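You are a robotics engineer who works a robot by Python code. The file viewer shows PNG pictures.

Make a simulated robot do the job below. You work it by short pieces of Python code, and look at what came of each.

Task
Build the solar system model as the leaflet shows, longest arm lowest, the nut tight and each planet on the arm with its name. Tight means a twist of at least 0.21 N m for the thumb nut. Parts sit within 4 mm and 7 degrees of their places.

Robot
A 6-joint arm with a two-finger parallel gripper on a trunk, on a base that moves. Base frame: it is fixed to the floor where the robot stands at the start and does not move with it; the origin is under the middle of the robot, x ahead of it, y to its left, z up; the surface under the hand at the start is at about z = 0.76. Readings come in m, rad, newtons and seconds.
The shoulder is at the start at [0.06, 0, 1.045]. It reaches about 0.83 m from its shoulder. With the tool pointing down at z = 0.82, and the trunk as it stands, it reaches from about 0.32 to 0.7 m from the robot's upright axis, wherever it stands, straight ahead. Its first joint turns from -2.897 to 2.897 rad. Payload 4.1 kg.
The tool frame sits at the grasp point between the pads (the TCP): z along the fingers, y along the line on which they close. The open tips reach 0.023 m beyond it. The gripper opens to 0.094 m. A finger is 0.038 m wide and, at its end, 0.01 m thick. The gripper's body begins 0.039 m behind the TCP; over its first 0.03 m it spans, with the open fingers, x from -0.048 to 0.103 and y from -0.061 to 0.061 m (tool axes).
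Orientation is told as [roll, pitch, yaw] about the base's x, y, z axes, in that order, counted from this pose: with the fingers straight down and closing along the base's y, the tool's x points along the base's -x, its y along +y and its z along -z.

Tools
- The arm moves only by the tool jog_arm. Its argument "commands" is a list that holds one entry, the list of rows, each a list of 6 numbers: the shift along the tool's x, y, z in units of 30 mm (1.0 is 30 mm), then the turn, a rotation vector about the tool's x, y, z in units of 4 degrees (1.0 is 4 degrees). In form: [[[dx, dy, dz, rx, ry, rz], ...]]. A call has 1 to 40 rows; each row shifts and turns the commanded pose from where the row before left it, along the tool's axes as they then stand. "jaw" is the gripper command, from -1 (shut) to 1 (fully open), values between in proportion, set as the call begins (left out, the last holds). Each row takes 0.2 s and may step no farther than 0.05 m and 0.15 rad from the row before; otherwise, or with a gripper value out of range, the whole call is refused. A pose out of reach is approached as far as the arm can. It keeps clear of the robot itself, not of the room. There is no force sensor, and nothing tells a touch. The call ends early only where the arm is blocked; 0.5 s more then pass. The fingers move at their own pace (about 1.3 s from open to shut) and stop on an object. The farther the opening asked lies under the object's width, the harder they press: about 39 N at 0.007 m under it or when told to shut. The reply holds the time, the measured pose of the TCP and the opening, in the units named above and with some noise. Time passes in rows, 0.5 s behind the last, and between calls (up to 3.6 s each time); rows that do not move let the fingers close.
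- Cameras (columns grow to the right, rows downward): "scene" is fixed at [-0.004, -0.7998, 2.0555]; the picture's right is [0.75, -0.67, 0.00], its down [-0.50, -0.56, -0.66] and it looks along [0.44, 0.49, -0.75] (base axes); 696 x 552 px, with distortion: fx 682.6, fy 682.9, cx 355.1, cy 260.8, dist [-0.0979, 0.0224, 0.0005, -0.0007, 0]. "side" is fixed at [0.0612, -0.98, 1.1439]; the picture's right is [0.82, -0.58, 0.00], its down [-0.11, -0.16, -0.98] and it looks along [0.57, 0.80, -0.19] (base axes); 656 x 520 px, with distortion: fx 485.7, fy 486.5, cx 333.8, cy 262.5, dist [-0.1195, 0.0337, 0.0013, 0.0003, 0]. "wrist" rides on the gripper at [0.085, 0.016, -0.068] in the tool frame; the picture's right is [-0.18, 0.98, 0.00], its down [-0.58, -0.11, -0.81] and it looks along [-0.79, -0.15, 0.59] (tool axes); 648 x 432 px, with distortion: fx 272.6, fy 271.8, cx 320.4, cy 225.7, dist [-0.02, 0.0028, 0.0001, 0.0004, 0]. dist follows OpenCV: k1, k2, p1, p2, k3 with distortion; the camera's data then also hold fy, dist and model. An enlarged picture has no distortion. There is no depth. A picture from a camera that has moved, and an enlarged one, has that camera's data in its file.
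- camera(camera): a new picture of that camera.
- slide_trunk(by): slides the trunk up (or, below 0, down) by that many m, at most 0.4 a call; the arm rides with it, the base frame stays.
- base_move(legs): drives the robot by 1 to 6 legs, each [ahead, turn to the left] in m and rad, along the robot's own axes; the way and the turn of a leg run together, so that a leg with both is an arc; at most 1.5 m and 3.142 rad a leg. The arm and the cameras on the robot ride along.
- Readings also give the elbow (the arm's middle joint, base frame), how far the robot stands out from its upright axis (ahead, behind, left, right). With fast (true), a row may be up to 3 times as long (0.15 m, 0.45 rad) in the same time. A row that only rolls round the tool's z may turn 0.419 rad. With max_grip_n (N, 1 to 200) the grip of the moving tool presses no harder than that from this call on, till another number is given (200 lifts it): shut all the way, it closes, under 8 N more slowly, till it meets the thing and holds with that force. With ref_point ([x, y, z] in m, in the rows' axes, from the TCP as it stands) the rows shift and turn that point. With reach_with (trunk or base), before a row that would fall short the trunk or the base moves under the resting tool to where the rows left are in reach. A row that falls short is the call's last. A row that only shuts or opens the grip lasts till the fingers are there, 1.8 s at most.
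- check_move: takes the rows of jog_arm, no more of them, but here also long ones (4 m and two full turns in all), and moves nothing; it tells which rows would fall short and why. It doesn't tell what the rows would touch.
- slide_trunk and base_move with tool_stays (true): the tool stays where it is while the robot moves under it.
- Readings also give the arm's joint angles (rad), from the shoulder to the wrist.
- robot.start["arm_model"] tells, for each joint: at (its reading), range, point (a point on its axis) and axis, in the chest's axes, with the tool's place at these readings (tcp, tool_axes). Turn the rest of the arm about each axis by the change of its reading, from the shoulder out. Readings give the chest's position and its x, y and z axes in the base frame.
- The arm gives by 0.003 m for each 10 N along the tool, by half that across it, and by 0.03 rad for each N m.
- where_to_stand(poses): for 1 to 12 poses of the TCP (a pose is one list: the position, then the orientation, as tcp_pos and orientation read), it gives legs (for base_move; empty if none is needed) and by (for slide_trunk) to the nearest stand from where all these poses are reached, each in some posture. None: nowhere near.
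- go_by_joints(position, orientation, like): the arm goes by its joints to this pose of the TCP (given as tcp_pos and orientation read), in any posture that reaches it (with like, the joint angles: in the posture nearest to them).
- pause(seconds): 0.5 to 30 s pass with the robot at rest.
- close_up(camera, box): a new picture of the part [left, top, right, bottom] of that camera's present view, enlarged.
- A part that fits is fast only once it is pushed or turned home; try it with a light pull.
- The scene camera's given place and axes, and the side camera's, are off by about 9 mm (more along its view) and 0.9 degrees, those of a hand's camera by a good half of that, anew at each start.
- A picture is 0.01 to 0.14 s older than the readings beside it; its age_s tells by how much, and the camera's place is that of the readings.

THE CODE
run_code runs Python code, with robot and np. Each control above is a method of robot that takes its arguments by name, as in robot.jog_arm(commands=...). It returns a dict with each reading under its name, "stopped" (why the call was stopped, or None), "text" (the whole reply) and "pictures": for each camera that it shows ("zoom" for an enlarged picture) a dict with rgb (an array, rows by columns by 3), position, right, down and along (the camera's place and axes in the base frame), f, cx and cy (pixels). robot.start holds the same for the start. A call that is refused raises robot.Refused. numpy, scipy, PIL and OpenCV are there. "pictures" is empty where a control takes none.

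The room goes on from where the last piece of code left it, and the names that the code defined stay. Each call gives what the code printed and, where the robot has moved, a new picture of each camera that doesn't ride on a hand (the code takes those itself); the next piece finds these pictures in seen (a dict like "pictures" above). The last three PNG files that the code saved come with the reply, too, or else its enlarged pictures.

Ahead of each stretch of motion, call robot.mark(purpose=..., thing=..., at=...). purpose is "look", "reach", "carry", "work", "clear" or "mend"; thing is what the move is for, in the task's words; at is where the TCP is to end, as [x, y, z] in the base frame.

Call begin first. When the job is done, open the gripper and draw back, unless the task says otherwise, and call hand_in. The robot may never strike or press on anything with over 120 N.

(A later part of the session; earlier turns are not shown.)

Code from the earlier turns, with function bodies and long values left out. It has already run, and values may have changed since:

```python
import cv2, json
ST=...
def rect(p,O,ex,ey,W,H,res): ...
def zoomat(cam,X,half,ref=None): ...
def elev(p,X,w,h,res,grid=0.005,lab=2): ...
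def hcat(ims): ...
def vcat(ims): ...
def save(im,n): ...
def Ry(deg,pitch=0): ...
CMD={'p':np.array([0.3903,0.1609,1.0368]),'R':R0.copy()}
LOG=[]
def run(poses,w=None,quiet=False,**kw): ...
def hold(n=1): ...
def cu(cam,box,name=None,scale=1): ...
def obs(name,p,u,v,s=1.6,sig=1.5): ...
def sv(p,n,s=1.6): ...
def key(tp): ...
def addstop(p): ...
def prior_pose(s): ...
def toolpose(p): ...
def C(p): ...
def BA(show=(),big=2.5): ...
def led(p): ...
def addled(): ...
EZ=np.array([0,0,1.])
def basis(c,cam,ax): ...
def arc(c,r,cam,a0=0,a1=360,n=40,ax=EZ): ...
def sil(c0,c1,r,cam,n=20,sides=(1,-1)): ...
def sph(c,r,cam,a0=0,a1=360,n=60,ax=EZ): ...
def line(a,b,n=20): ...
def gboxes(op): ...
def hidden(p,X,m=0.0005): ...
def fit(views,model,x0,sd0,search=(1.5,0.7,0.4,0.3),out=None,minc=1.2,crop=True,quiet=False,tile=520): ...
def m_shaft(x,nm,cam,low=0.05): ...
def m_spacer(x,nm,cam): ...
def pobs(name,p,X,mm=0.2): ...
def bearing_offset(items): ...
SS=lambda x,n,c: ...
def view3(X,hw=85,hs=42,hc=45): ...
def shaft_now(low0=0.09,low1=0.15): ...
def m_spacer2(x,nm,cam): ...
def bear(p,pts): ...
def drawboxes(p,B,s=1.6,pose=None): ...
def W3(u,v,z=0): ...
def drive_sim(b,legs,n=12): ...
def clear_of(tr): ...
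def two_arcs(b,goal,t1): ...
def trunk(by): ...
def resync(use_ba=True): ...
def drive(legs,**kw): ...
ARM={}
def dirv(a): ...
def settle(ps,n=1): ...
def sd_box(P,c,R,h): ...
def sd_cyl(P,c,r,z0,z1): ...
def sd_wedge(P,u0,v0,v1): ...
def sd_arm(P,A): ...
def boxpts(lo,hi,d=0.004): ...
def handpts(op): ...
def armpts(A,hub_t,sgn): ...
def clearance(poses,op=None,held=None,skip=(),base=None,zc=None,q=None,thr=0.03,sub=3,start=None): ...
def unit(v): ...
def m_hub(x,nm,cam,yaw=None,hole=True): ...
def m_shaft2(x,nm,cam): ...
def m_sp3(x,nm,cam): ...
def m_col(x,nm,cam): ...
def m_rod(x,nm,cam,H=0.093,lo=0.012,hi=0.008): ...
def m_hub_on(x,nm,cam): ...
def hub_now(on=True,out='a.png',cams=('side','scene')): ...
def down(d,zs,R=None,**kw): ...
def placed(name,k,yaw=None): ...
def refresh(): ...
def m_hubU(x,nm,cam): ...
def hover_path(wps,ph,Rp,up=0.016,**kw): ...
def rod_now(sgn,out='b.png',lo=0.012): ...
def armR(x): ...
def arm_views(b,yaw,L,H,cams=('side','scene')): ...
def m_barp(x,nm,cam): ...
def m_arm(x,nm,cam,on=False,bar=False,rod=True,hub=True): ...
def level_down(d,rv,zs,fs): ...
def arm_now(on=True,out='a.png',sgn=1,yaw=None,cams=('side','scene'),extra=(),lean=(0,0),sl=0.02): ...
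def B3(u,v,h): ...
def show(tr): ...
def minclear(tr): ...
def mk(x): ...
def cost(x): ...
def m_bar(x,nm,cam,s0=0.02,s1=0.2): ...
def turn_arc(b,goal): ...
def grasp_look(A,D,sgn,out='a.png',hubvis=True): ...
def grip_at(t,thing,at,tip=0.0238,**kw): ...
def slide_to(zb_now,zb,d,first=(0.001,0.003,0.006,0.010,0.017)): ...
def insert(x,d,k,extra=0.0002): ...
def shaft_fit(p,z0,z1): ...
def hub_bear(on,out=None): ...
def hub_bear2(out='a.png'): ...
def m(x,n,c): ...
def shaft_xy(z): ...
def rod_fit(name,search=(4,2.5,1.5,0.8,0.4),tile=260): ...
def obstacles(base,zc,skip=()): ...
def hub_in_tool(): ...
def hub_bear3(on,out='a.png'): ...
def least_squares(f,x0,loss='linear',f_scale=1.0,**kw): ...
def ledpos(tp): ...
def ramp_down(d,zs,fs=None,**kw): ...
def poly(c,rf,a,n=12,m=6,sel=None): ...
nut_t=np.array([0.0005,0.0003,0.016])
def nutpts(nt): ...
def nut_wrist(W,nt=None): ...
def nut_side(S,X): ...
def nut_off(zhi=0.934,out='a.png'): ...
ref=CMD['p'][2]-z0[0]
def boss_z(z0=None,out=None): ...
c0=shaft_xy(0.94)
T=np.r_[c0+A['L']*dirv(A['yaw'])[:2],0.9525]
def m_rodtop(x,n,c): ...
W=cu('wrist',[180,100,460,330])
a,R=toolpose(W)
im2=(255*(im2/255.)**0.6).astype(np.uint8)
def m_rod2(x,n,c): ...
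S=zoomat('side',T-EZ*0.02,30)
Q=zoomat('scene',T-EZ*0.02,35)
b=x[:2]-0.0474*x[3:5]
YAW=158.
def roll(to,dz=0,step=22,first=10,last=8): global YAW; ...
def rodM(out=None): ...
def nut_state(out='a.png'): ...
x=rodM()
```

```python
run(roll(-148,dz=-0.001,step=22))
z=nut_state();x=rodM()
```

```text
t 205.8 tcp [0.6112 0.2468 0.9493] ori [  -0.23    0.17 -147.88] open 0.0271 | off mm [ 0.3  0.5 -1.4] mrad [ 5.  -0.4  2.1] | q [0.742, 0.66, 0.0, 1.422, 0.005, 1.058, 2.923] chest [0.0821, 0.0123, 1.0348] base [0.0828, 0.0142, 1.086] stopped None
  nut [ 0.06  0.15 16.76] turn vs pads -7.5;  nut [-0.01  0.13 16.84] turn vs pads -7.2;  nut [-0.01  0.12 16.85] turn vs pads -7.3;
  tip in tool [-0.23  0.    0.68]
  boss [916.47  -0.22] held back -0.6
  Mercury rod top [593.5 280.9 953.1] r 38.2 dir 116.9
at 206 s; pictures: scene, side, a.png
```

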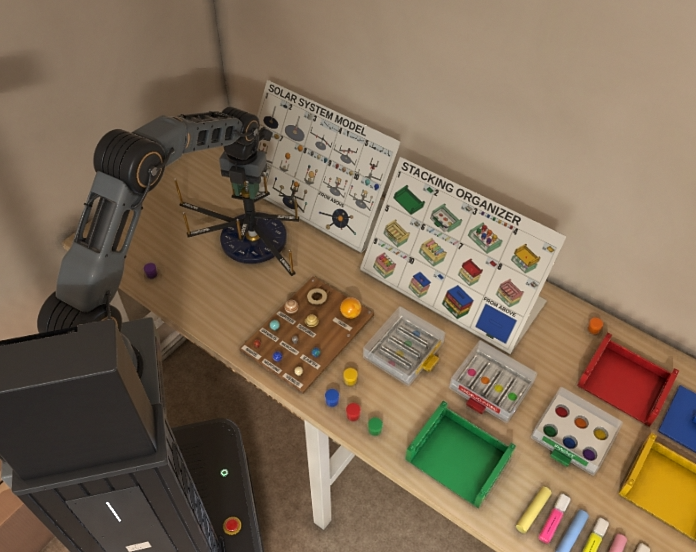

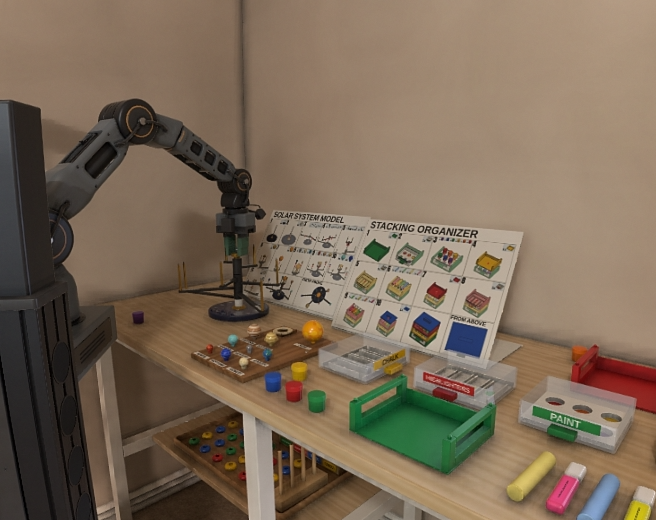

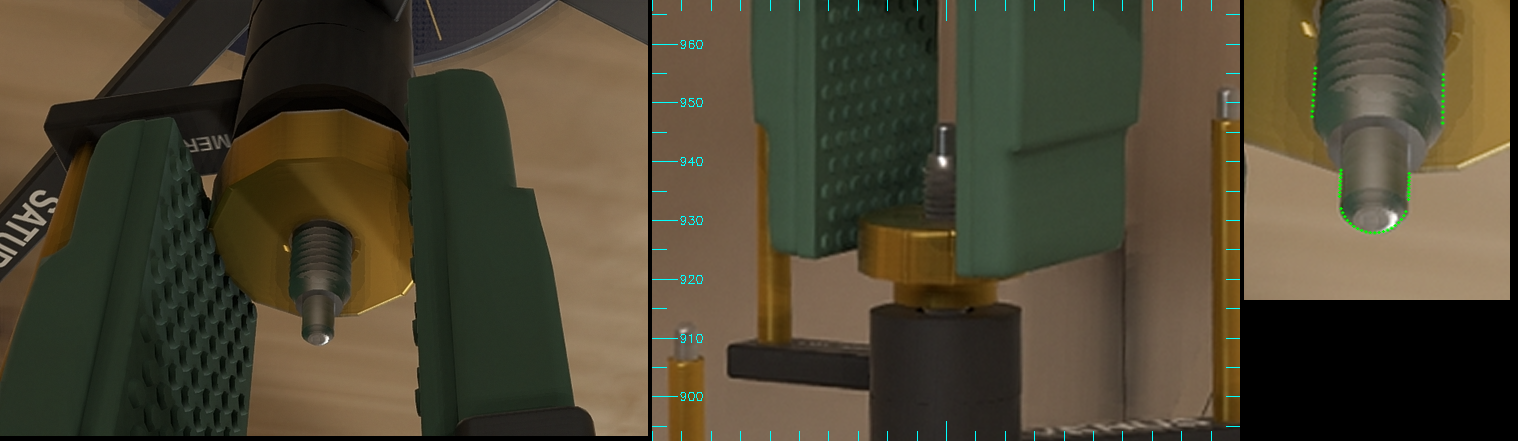

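```python
p0=CMD['p'].copy();print(p0)
ys=[-148,-148,-142,-124,-101,-78,-55,-32,-9,14,37,60,83,106,128,146,159,166,166]
zs=[.011,.025,.034,.036,.036,.036,.036,.036,.036,.036,.036,.036,.034,.026,.016,.008,.003,0,-.0007]
ps=[(p0+EZ*z,Ry(y)) for y,z in zip(ys,zs)]
ARM['Mercury']['yaw']=np.radians(120.5);ARM['Mercury']['L']=0.0365
clearance(ps,op=0.036,sub=4)
```

```text
[0.6109 0.2463 0.9507]
IK err 0.0000 qmin [ 0.74  0.62  0.    1.37  0.    1.06 -2.55] qmax [0.74 0.66 0.   1.42 0.   1.15 2.93]
  near: fingers-Mercury arm 3.0@0, fingers-shaft 12.6@0, fingers-Venus arm 15.7@14
at 206 s; pictures: none, as the robot has not moved
```

```python
run(hold(1),w=0.036)
run(ps);YAW=166.
W=zoomat('wrist',ST['pos']+ST['R']@nut_t-EZ*0.005,90)
z=nut_state();x=rodM()
```

```text
t 206.5 tcp [0.6104 0.2459 0.9474] ori [  -0.23    0.17 -147.99] open 0.0366 | off mm [-0.5 -0.4 -3.3] mrad [ 5.  -0.4  0.1] | q [0.744, 0.658, 0.0, 1.426, 0.005, 1.056, 2.925] chest [0.0819, 0.0121, 1.0347] base [0.0827, 0.0142, 1.086] stopped None
Traceback (most recent call last):
  File "code121", line 2, in <module>
    run(ps);YAW=166.
    ~~~^^^^
  File "code15", line 64, in run
    r=robot.jog_arm(**a)
Refused: row 14 steps farther than a row can; nothing moved
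at 207 s; pictures: scene, side
```

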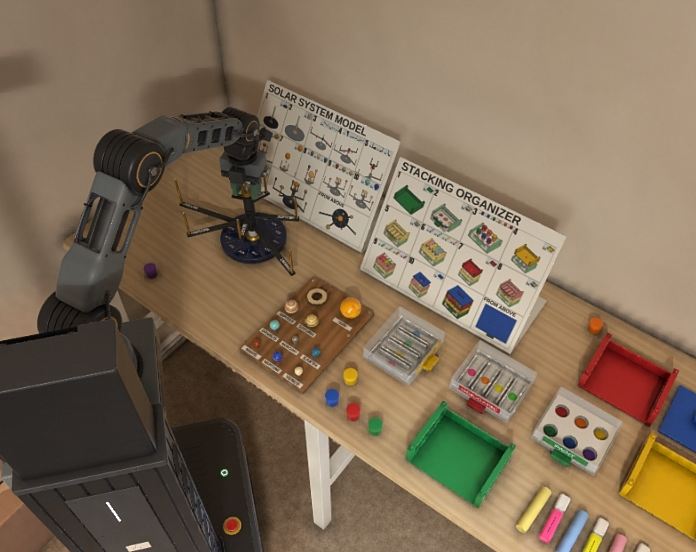

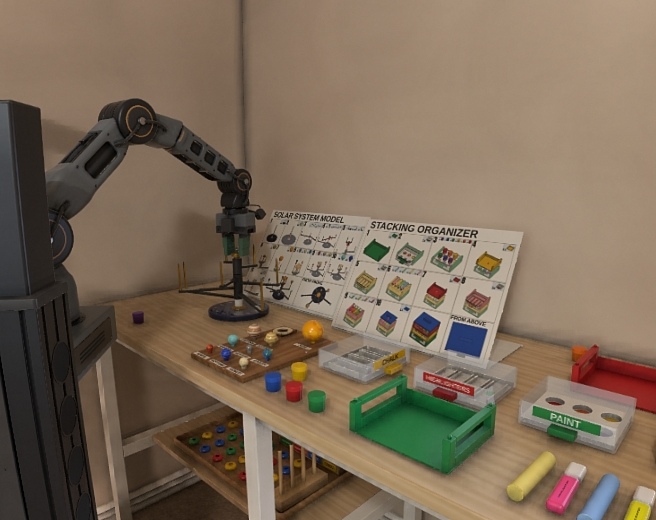

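```python
ys=[-148,-148,-141,-124,-101,-78,-55,-32,-9,14,37,60,83,106,128,146,154,161,165,166,166]
zs=[.011,.025,.034,.036,.036,.036,.036,.036,.036,.036,.036,.036,.036,.035,.033,.031,.021,.011,.004,.0005,-.0007]
ps=[(p0+EZ*z,Ry(y)) for y,z in zip(ys,zs)]
run(ps);YAW=166.
z=nut_state();x=rodM()
```

```text
t 211.0 tcp [0.6119 0.2449 0.9478] ori [  0.11  -0.11 165.7 ] open 0.0366 | off mm [ 1.  -1.4 -2.2] mrad [-1.5  2.4 -5.2] | q [0.742, 0.665, 0.0, 1.415, -0.002, 1.065, -2.546] chest [0.0819, 0.0121, 1.0347] base [0.0828, 0.0142, 1.088] stopped None
  nut [-0.14  0.06 16.24] turn vs pads 8.6;  nut [-0.15  0.06 16.24] turn vs pads 8.6;  nut [-0.15  0.06 16.24] turn vs pads 8.6;
  tip in tool [-0.45  0.03  0.08]
  boss [916.51  -0.21] held back 0.15
  Mercury rod top [592.8 280.2 952.7] r 37.9 dir 118.4
at 211 s; pictures: scene, side, a.png
```

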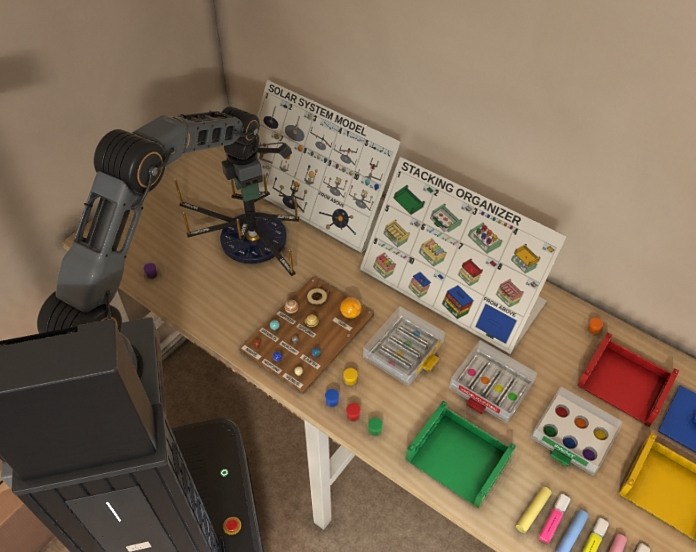

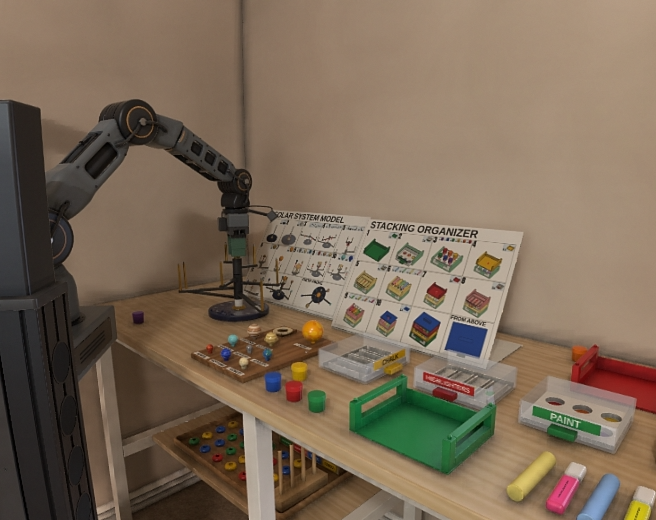

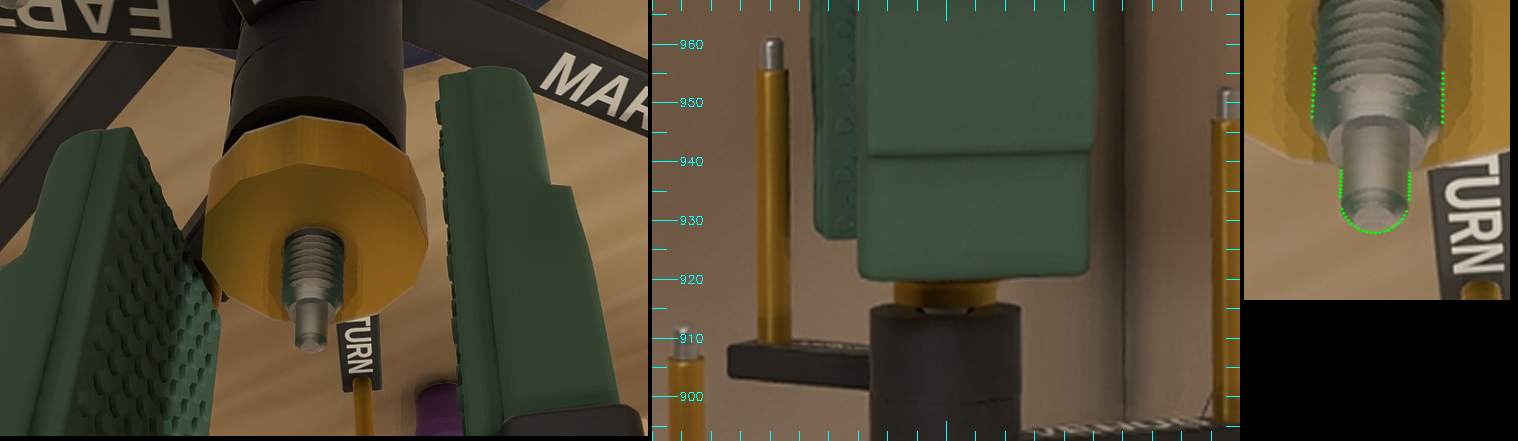

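```python
run(hold(1),w=0)
run(roll(-58,dz=-0.0019,step=22))
z=nut_state();x=rodM()
```

```text
t 212.2 tcp [0.612  0.2451 0.9478] ori [  0.11  -0.11 165.81] open 0.0274 | off mm [ 1.1 -1.2 -2.2] mrad [-1.5  2.4 -3.2] | q [0.742, 0.665, 0.0, 1.415, 0.0, 1.065, -2.548] chest [0.0819, 0.0121, 1.0347] base [0.0828, 0.0142, 1.088] stopped None
t 215.0 tcp [0.6104 0.2467 0.9481] ori [  0.29  -0.06 -58.27] open 0.0274 | off mm [-0.5  0.4 -0. ] mrad [ 1.8 -4.8 -4.7] | q [0.74, 0.66, 0.0, 1.426, 0.002, 1.052, 1.365] chest [0.0818, 0.0125, 1.0348] base [0.0828, 0.0143, 1.088] stopped None
  nut [-0.49  0.2  16.46] turn vs pads 9.1;  nut [-0.47  0.2  16.44] turn vs pads 9.0;  nut [-0.49  0.19 16.46] turn vs pads 9.0;
  tip in tool [0.03 0.42 0.1 ]
  boss [915.69  -0.22] held back 1.23
  Mercury rod top [593.1 280.2 952.9] r 37.8 dir 117.9
at 215 s; pictures: scene, side, a.png
```

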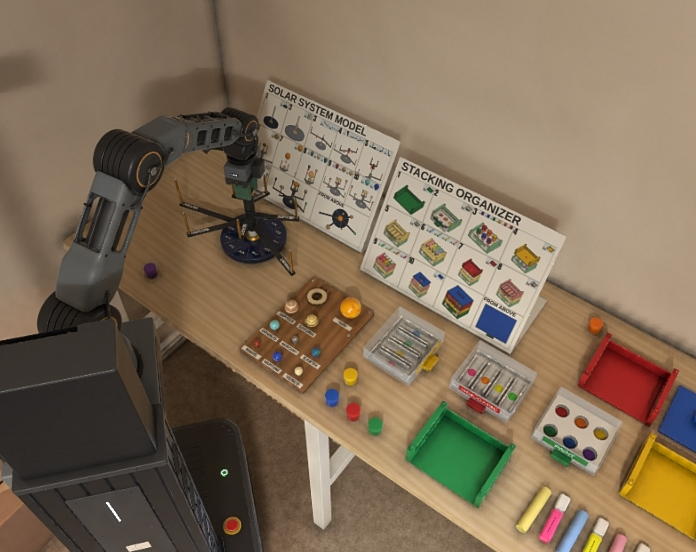

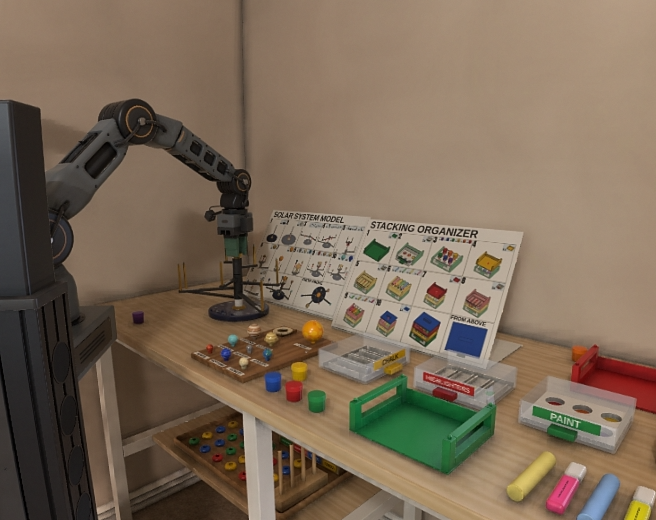

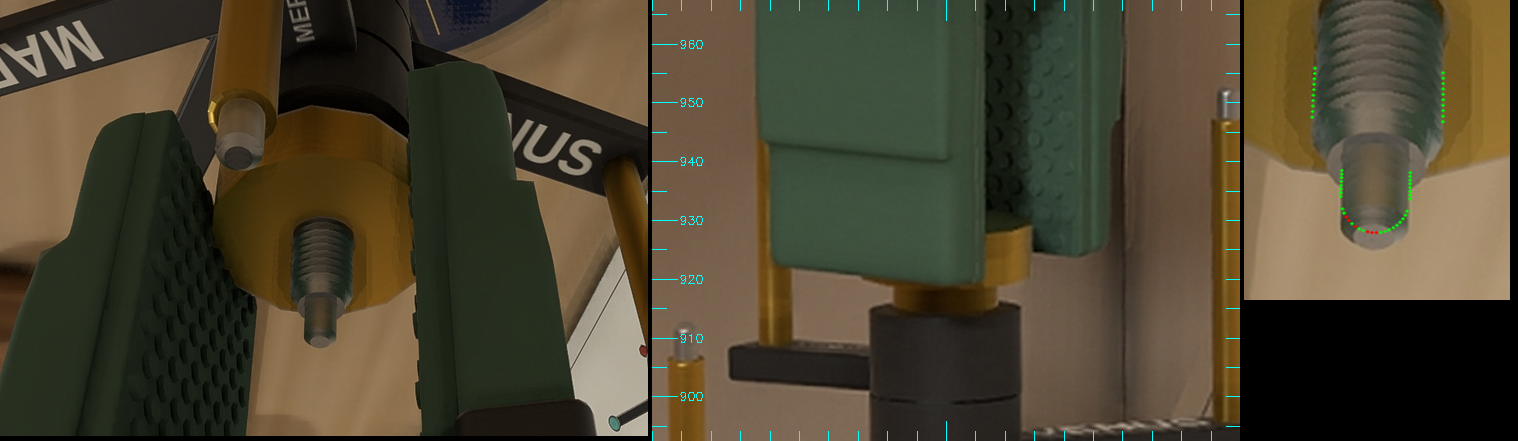

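```python
X=np.r_[c0,0.86]
S=cu('side',[205,245,270,297]);S2=cu('side',[205,275,270,327])
def gam(im,g=0.55): return (255*(im/255.)**g).astype(np.uint8)
save(hcat([gam(elev(zoomat('side',np.r_[c0,0.893],25),np.r_[c0,0.893],0.075,0.07,0.0001)),gam(elev(zoomat('side',np.r_[c0,0.83],25),np.r_[c0,0.83],0.075,0.07,0.0001))]),'a.png')
W=cu('wrist',[200,20,440,260]);save(gam(W['rgb']),'b.png')
```

```text
at 215 s; pictures: a.png, b.png
```

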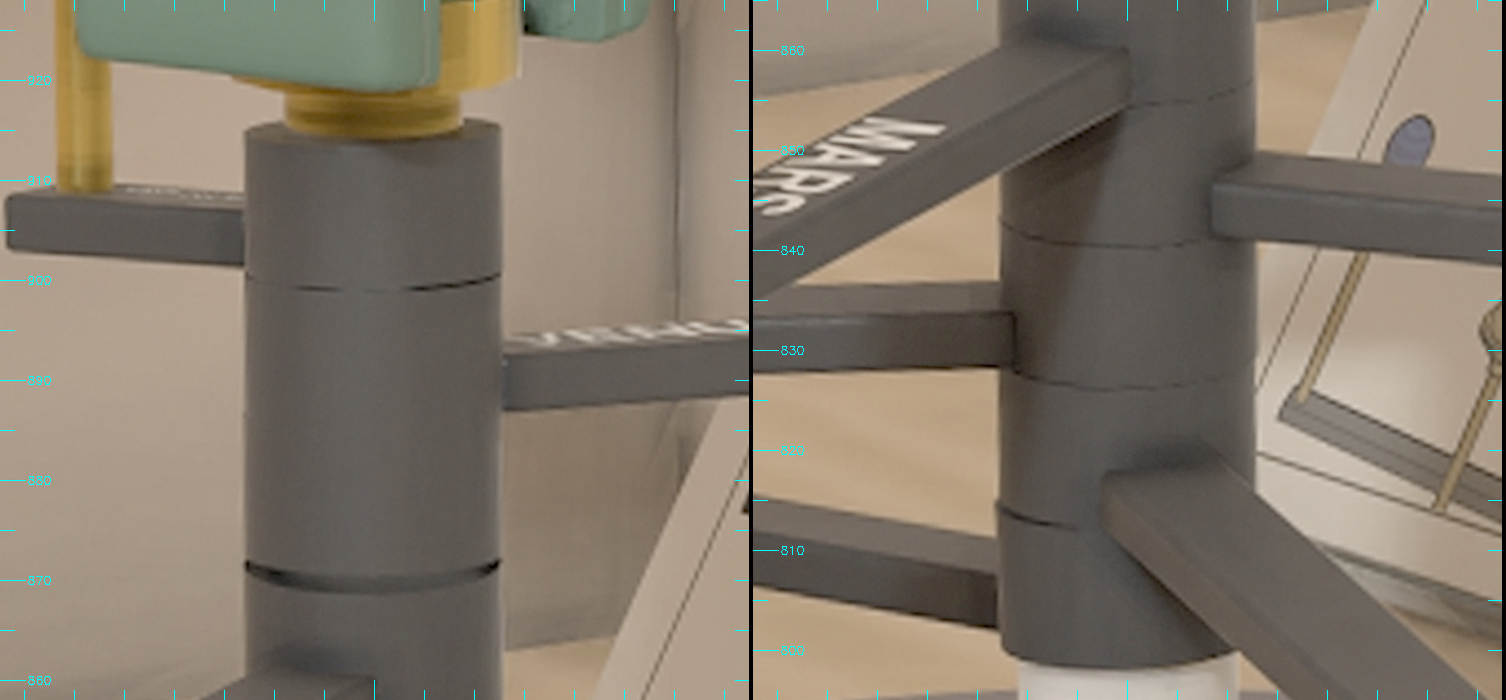

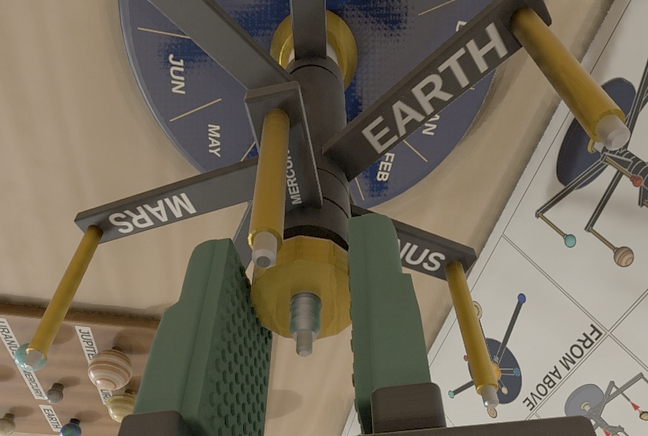

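```python
W=cu('wrist',[230,60,380,210]);a,R=toolpose(W)
def m_rw(x,n,c):
    t=np.array(x[:3]);u=np.array([x[3],x[4],1.]);u/=np.linalg.norm(u)
    return sil(t-u*0.001,t-u*0.044,0.003,c,60)+sil(t+u*0.001,t+u*0.004,0.002,c,8)+arc(t,0.003,c,-100,100,20)+arc(t-u*0.0474,0.003,c,-80,80,12)+arc(t+u*0.0052,0.00125,c,n=20)
x=fit([W],m_rw,[0.5929,0.2795,0.9527,0.007,0.02],[.003,.003,.002,.03,.03],search=(2,1.2,0.6,0.3),minc=0.7,tile=600);i1=fit.img
W2=cu('wrist',[270,140,340,210]);a2,R2=toolpose(W2)
def m_tip(x,n,c):
    t=np.array(x[:3]);return sil(t-EZ*0.001,t-EZ*0.0045,0.002,c,8)+arc(t,0.00125,c,n=20)+sil(t-EZ*0.008,t-EZ*0.014,0.0039,c,14)+arc(t-EZ*0.0008,0.002,c,100,260,14)
y=fit([W2],m_tip,[*c0,0.9464],[.001,.001,.001],search=(2,1.2,0.6,0.3),minc=0.7,tile=600)
print(R.T@(x[:3]-a)*1000,R2.T@(y-a2)*1000);save(hcat([i1,fit.img]),'a.png')
```

```text
fit [592.23 280.02 954.09   0.45  56.51] sd [0.03 0.18 0.23 0.69 2.07] | wrist 181/188 med 0.01mm
 fit [610.3  247.09 945.93] sd [0.12 0.37 0.33] | wrist 49/54 med 0.03mm
[37.1674  2.2733 -6.3178] [-0.3429  0.3447  1.8199]
at 215 s; pictures: a.png
```

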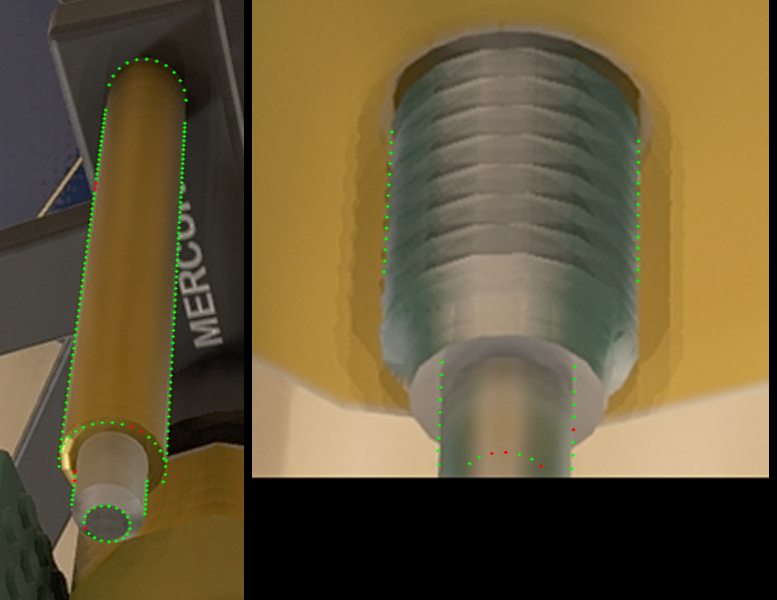

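```python
def nutang(W=None):
    W=zoomat('wrist',ST['pos']+ST['R']@nut_t-EZ*0.005,90) if W is None else W;a,R=toolpose(W);y0=np.arctan2(R[1,1],R[0,1]);o=[]
    for k in(-10,0,10):
        x=fit([W],lambda x,n,c:poly(np.array(x[:3]),0.01433,x[3]),[*(a+R@nut_t),y0+np.radians(k)],[.0005,.0005,.001,0.2],search=(1.5,1,0.7,0.4,0.3),minc=0.7,tile=300,quiet=True);o.append((np.degrees(x[3]-y0)+15)%30-15)
    nutang.W=W;return np.round(o,1)
def barM():
    "Mercury arm's direction, from the rod's foot and top in the wrist picture"
    W=robot.camera(camera='wrist')['pictures']['wrist'];return W
def stroke_report(tag):
    lag=np.degrees(np.arctan2(ST['R'][1,1],ST['R'][0,1]))-90-YAW;lag=np.radians((lag+180)%360-180)*1000
    an=nutang();z=boss_z();X=np.r_[c0,0.90];S=zoomat('side',X,30)
    print('  %s: lag %.1f mrad, nut vs pads %s, boss %.2f'%(tag,lag,an,z[0]*1000))
    return lag,an,hcat([nutang.W['rgb'],gam(elev(S,X,0.09,0.07,0.00016))])
run(roll(-105,step=20))
lag,an,im=stroke_report('end');ims=[im]
nut_t=np.array([0,0.0001,0.016])
run(hold(1)+roll(-15,step=22,first=14,last=12),w=0.036)
run(hold(1)+roll(-105,dz=-0.0002,step=20,first=12,last=9),w=0)
lag,an,im=stroke_report('1');ims.append(im)
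save(vcat(ims),'a.png')
```

```text
t 216.1 tcp [0.6117 0.2468 0.9475] ori [   0.17    0.4  -105.37] open 0.0274 | off mm [ 0.8  0.5 -0.6] mrad [ 6.  -4.7 -6.4] | q [0.74, 0.66, 0.0, 1.426, 0.002, 1.049, 2.183] chest [0.0819, 0.0125, 1.0348] base [0.0828, 0.0143, 1.088] stopped None
  end: lag -6.4 mrad, nut vs pads [5.6 5.  8.2], boss 914.92
t 217.9 tcp [0.611  0.2444 0.9452] ori [  0.06  -0.06 -15.07] open 0.0362 | off mm [ 0.1 -1.9 -2.9] mrad [ 0.7 -1.2 -1.2] | q [0.742, 0.661, 0.0, 1.426, 0.0, 1.051, 0.609] chest [0.0819, 0.0121, 1.0347] base [0.0828, 0.0143, 1.088] stopped None
t 220.7 tcp [0.6105 0.2447 0.9448] ori [   0.06    0.17 -105.14] open 0.0273 | off mm [-0.4 -1.6 -3.1] mrad [ 2.6 -1.7 -2.4] | q [0.742, 0.661, 0.0, 1.428, 0.0, 1.051, 2.18] chest [0.082, 0.0122, 1.0347] base [0.0827, 0.0142, 1.086] stopped None
  1: lag -2.4 mrad, nut vs pads [12.5  6.7  6.7], boss 914.45
at 221 s; pictures: scene, side, a.png
```

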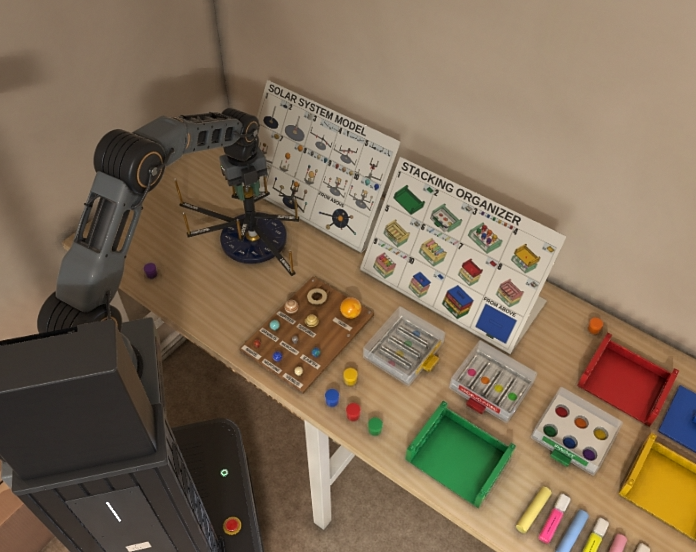

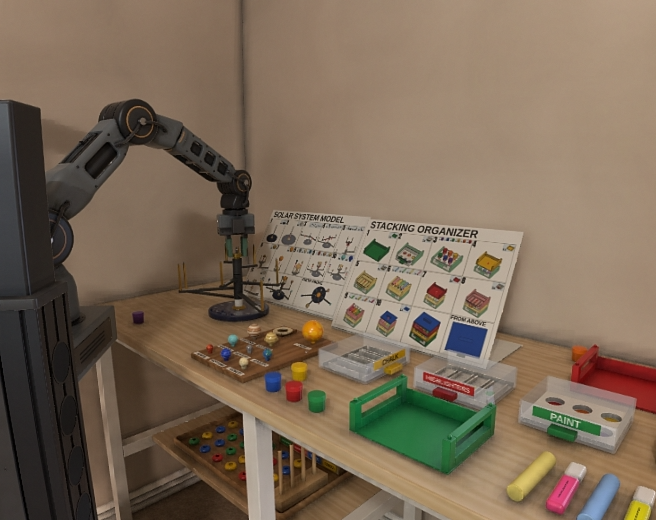

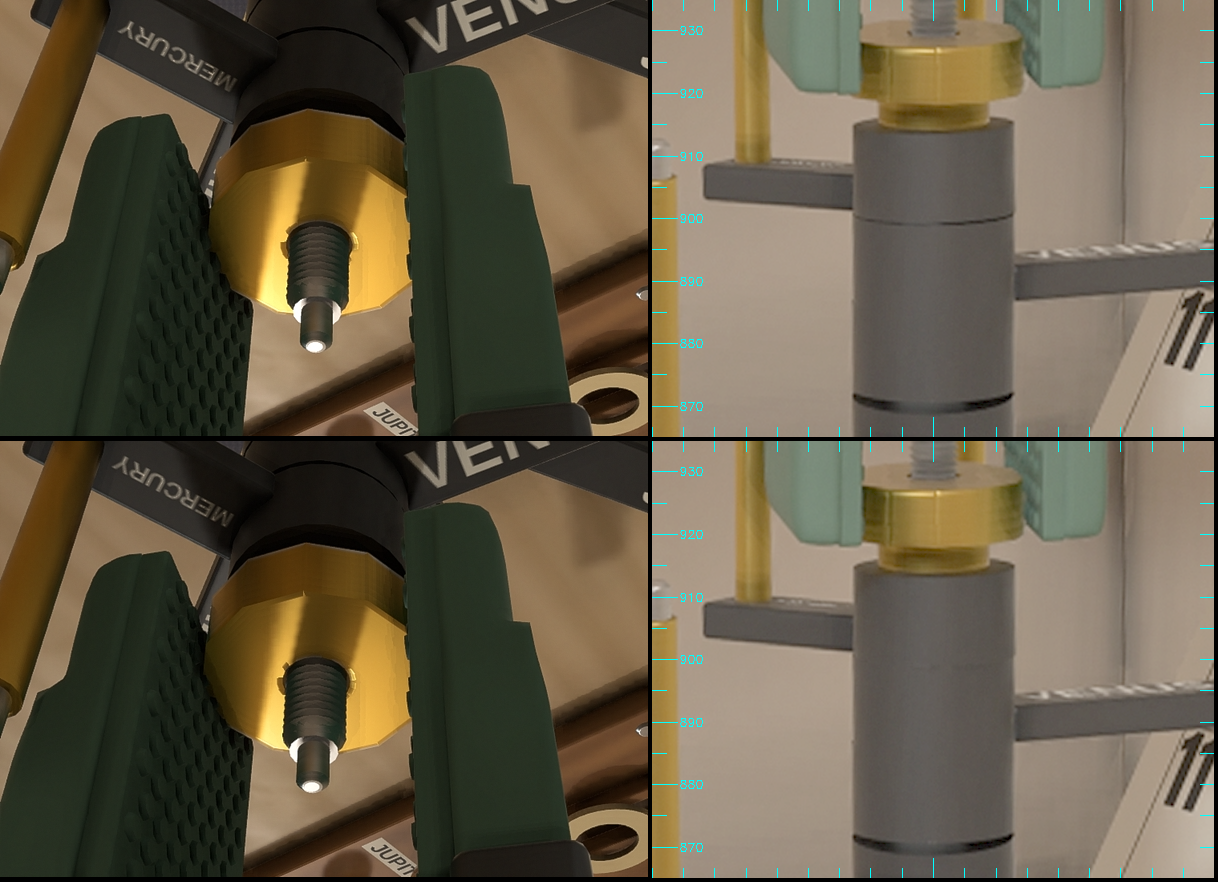

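```python
def stroke(tag,to=-105,**kw):
    run(hold(1)+roll(-15,step=22,first=14,last=12),w=0.036)
    run(hold(1)+roll(to,step=20,first=12,last=9),w=0,**kw)
    return stroke_report(tag)
ims=[ims[-1]]
lag,an,im=stroke('2');ims.append(im)
save(vcat(ims),'a.png')
```

```text
t 223.5 tcp [0.6111 0.2445 0.945 ] ori [  0.23  -0.06 -15.01] open 0.0363 | off mm [ 0.2 -1.8 -2.9] mrad [ 3.6 -2.  -0.2] | q [0.744, 0.663, 0.0, 1.424, 0.003, 1.052, 0.604] chest [0.0819, 0.0121, 1.0347] base [0.0828, 0.0142, 1.088] stopped None
t 226.7 tcp [0.6098 0.2456 0.9455] ori [   0.11    0.23 -105.08] open 0.0273 | off mm [-1.1 -0.7 -2.4] mrad [ 3.3 -3.  -1.4] | q [0.742, 0.661, 0.0, 1.429, 0.002, 1.047, 2.18] chest [0.0821, 0.0122, 1.0347] base [0.0828, 0.0142, 1.088] stopped None
  2: lag -1.4 mrad, nut vs pads [-10.5   7.3   7.5], boss 914.40
at 227 s; pictures: scene, side, a.png
```

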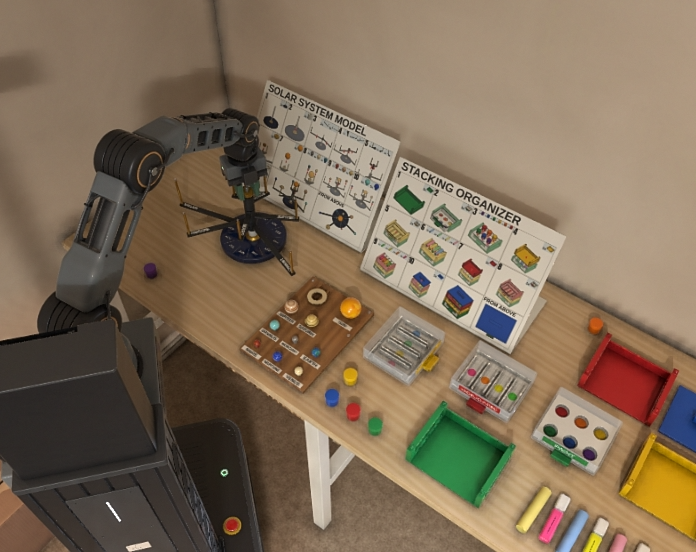

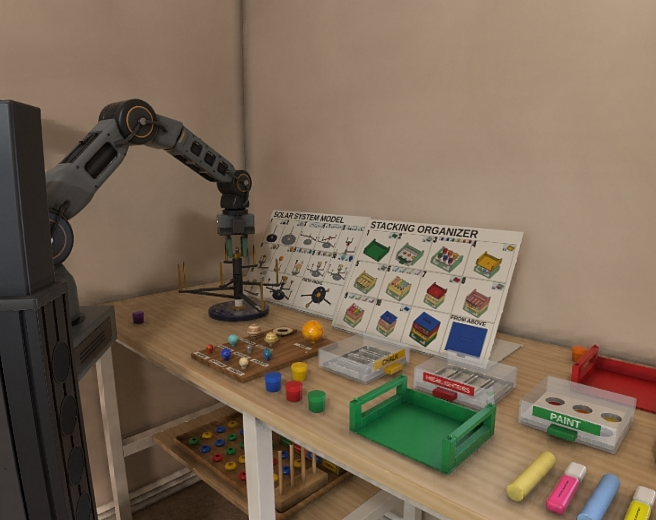

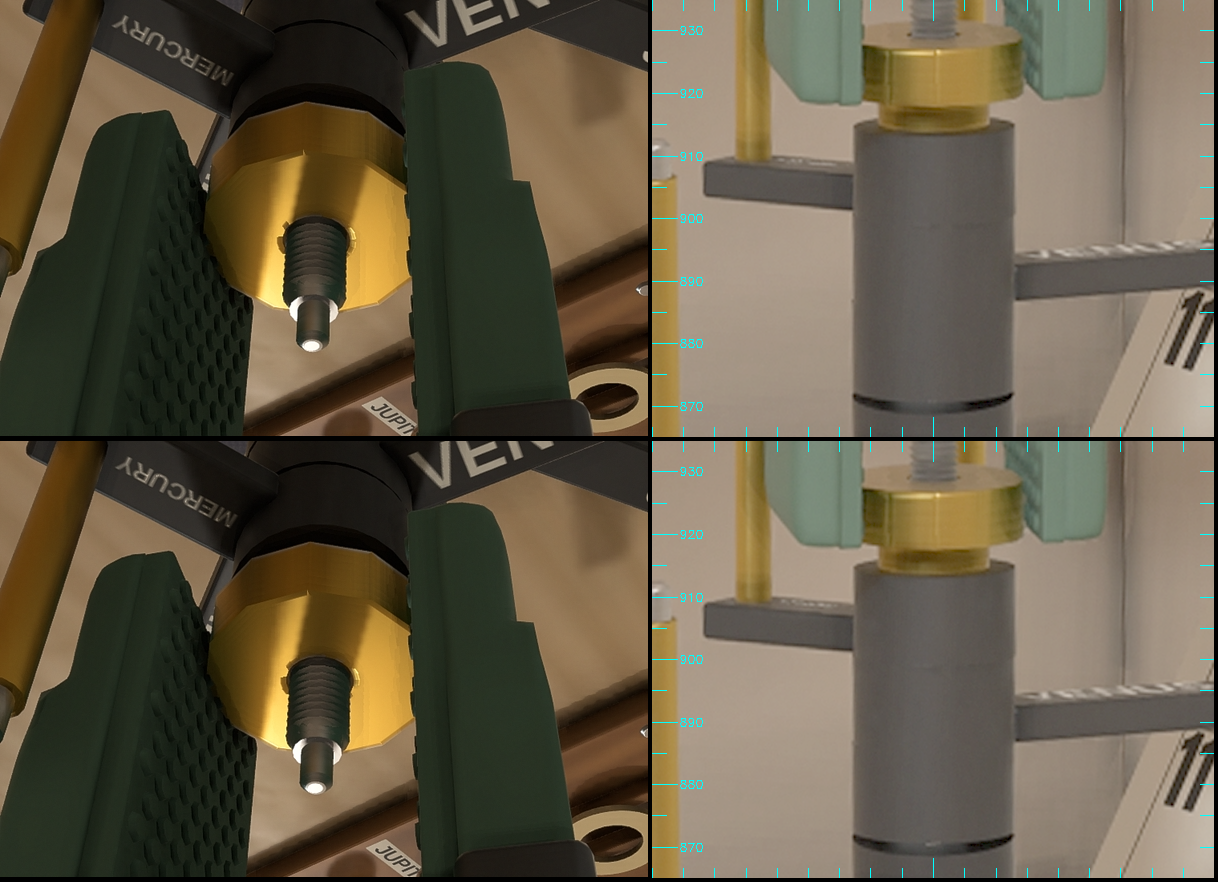

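```python
def vshift(a,b,box):
    x0,y0,x1,y1=box;pa=a[y0:y1,x0:x1].astype(float).mean(1);pb=b[y0:y1,x0:x1].astype(float).mean(1);ga=np.gradient(pa,axis=0);gb=np.gradient(pb,axis=0);t=np.arange(len(pa));best=None
    for s in np.arange(-5,5,0.05):
        c=sum((np.interp(t+s,t,gb[:,j])*ga[:,j]).sum() for j in range(3));e=sum(((np.interp(t+s,t,gb[:,j])-ga[:,j])**2)[5:-5].sum() for j in range(3))
        if best is None or e<best[0]: best=(e,s)
    return round(best[1]*0.16,3)
def cmp(a,b):
    print({k:vshift(a,b,v) for k,v in dict(nut_top=(975,5,1005,60),nut_bot=(900,90,970,118),boss=(905,115,960,150),gap=(890,385,980,425),mbar=(720,150,840,215),vbar=(1030,255,1100,310)).items()})
cmp(ims[0],ims[1])
save(hcat([cv2.resize(i[0:160,820:1060],None,fx=3.5,fy=3.5,interpolation=cv2.INTER_CUBIC) for i in ims]),'a.png')
print([ (l if not isinstance(l,dict) else {k:l[k] for k in list(l)[:3]}) for l in LOG[-1:]]);print(ST['r']['text'])
```

```text
{'nut_top': np.float64(0.296), 'nut_bot': np.float64(0.36), 'boss': np.float64(0.16), 'gap': np.float64(0.088), 'mbar': np.float64(-0.016), 'vbar': np.float64(0.064)}
[{'t': 226.7, 'pos': array([0.6098, 0.2456, 0.9455]), 'R': array([[ 0.2602,  0.9656,  0.003 ],
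       [ 0.9656, -0.2602,  0.0033],
       [ 0.004 ,  0.002 , -1.    ]])}]
time: 226.7
tcp_pos: [0.6098, 0.2456, 0.9455]
orientation: [0.002, 0.004, -1.834]
opening: 0.0273
joint angles: [0.742, 0.661, 0.0, 1.429, 0.002, 1.047, 2.18]
elbow: [0.3186, 0.1399, 1.2577]
joints allow a turn about the tool's z of: [0.698, -5.061]
trunk travel left (down, up): [-0.465, 0.125]
robot x, y, heading: [0.0828, 0.0142, 1.088]
stands out: [0.567, 0.259, 0.276, 0.413]
chest position: [0.0821, 0.0122, 1.0347]
chest axes: [[0.464, 0.8858, -0.0002], [-0.8858, 0.464, 0.0002], [0.0002, 0.0001, 1.0]]
at 227 s; pictures: a.png
```

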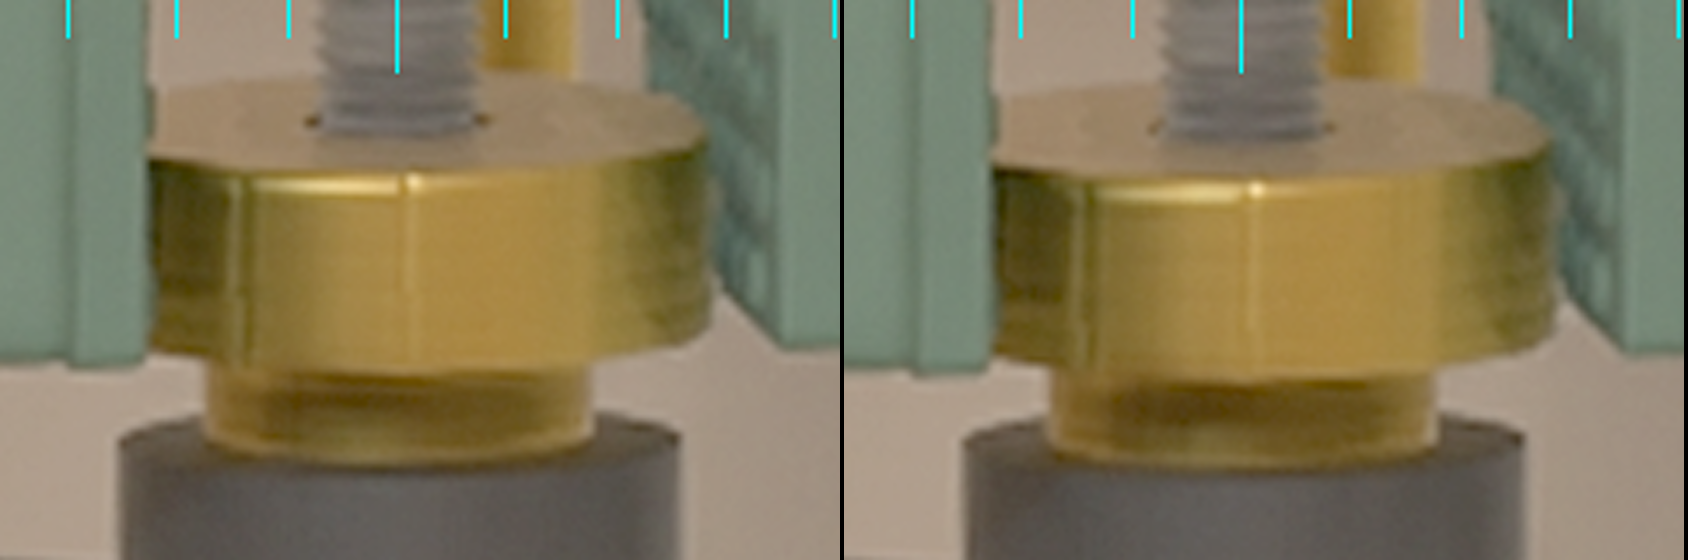

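```python
HIST=list(ims)
def show2(a,b,out='a.png'): save(vcat([hcat([cv2.resize(i[0:160,820:1060],None,fx=3,fy=3,interpolation=cv2.INTER_CUBIC) for i in (a,b)]),b]),out)
lag,an,im=stroke('3');HIST.append(im);cmp(HIST[-2],im);show2(HIST[-2],im)
```

```text
t 229.2 tcp [0.6113 0.2458 0.9476] ori [  0.06  -0.06 -15.01] open 0.0365 | off mm [ 0.4 -0.5 -0.3] mrad [ 0.7 -1.2 -0.2] | q [0.744, 0.661, 0.0, 1.424, 0.0, 1.052, 0.607] chest [0.0819, 0.0121, 1.0347] base [0.0828, 0.0142, 1.088] stopped None
t 231.7 tcp [0.6106 0.2461 0.946 ] ori [   0.      0.29 -105.37] open 0.027 | off mm [-0.3 -0.2 -1.9] mrad [ 4.8 -1.3 -6.4] | q [0.744, 0.661, 0.0, 1.426, 0.003, 1.052, 2.182] chest [0.0818, 0.0121, 1.0347] base [0.0827, 0.0142, 1.086] stopped None
  3: lag -6.4 mrad, nut vs pads [-9.2  6.6  7.5], boss 914.55
{'nut_top': np.float64(0.28), 'nut_bot': np.float64(0.304), 'boss': np.float64(0.384), 'gap': np.float64(0.112), 'mbar': np.float64(-0.056), 'vbar': np.float64(0.128)}
at 232 s; pictures: scene, side, a.png
```

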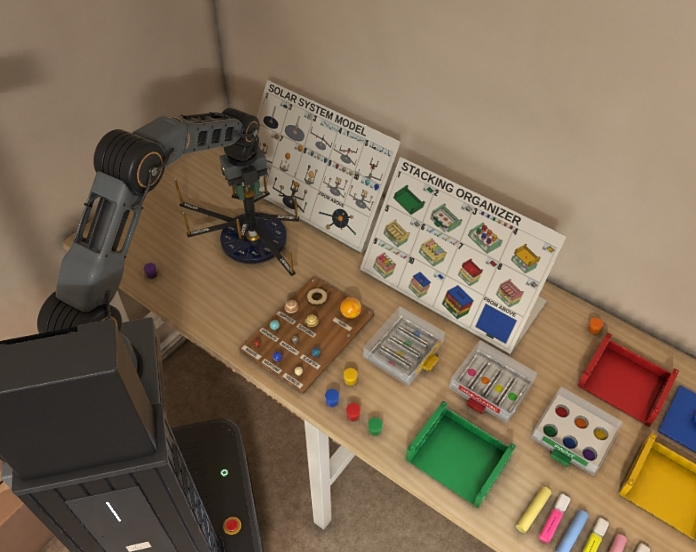

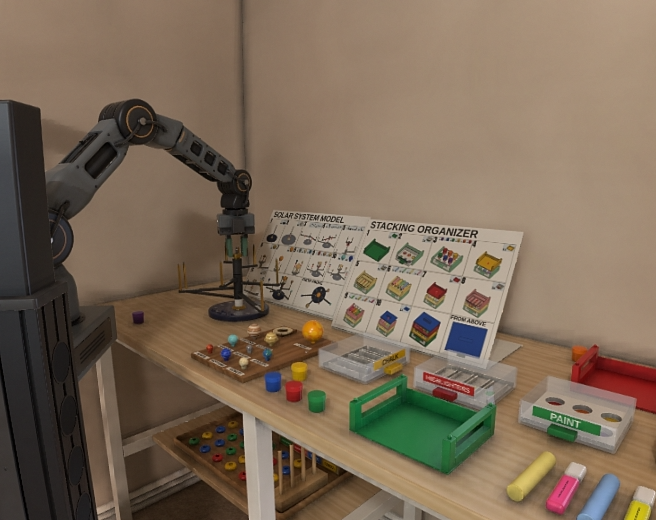

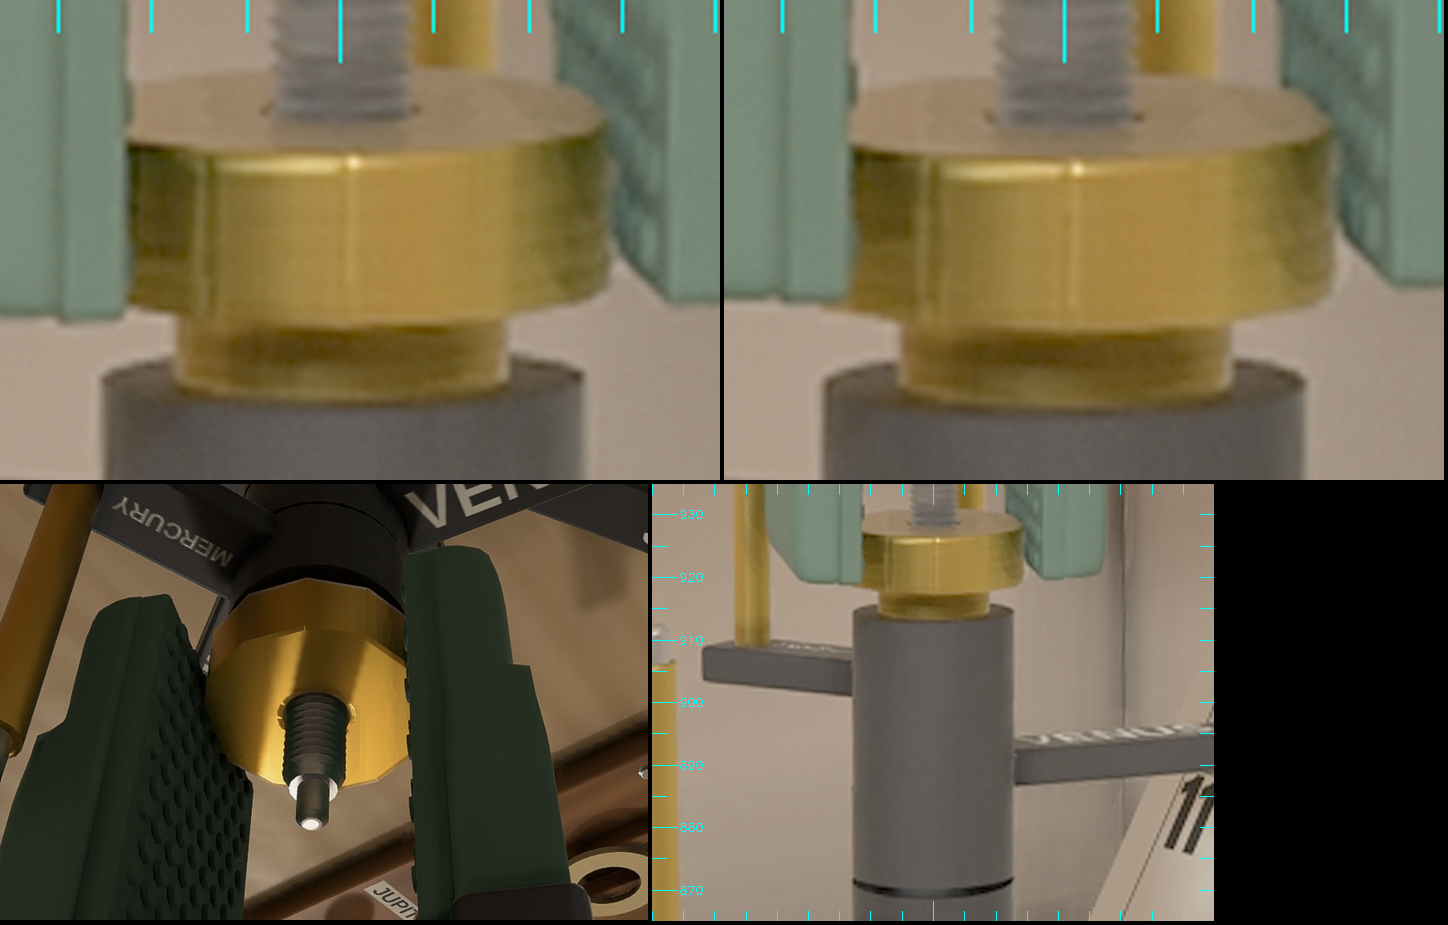

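```python
for k in('4','5'):
    lag,an,im=stroke(k);HIST.append(im);cmp(HIST[-2],im)
    adv=(vshift(HIST[-2],im,(900,90,970,118))+vshift(HIST[-2],im,(975,5,1005,60)))/2
    if lag>5 or adv<0.25 or abs(an[2]-7.5)>2: break
show2(HIST[-2],im)
```

```text
t 233.5 tcp [0.6111 0.2448 0.9476] ori [  0.06   0.17 -14.9 ] open 0.0363 | off mm [ 0.2 -1.5 -0.3] mrad [1.7 2.6 1.8] | q [0.744, 0.665, 0.0, 1.422, 0.003, 1.056, 0.602] chest [0.0819, 0.0121, 1.0347] base [0.0828, 0.0142, 1.088] stopped None
t 236.2 tcp [0.6109 0.2445 0.9458] ori [   0.17    0.11 -105.2 ] open 0.0272 | off mm [ 0.  -1.8 -2.1] mrad [ 1.1 -3.4 -3.4] | q [0.744, 0.661, 0.0, 1.429, 0.0, 1.049, 2.182] chest [0.0818, 0.0123, 1.0347] base [0.0828, 0.0142, 1.088] stopped None
  4: lag -3.4 mrad, nut vs pads [-9.3  4.9  6.4], boss 914.27
{'nut_top': np.float64(0.288), 'nut_bot': np.float64(0.304), 'boss': np.float64(0.376), 'gap': np.float64(0.248), 'mbar': np.float64(-0.024), 'vbar': np.float64(0.2)}
t 238.3 tcp [0.611  0.2444 0.9459] ori [  0.23   0.06 -15.07] open 0.0361 | off mm [ 0.1 -1.9 -2. ] mrad [ 4.1 -0.1 -1.2] | q [0.744, 0.661, 0.0, 1.428, 0.005, 1.051, 0.606] chest [0.0819, 0.0121, 1.0347] base [0.0828, 0.0142, 1.088] stopped None
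t 240.9 tcp [0.6107 0.2455 0.945 ] ori [   0.      0.29 -105.02] open 0.0273 | off mm [-0.2 -0.8 -2.9] mrad [ 4.8 -1.3 -0.4] | q [0.744, 0.661, 0.0, 1.428, 0.005, 1.049, 2.176] chest [0.0822, 0.0124, 1.0347] base [0.0828, 0.0142, 1.088] stopped None
  5: lag -0.4 mrad, nut vs pads [10.5  6.8  7. ], boss 913.99
{'nut_top': np.float64(0.256), 'nut_bot': np.float64(0.32), 'boss': np.float64(0.328), 'gap': np.float64(0.256), 'mbar': np.float64(-0.016), 'vbar': np.float64(0.296)}
at 241 s; pictures: scene, side, a.png
```

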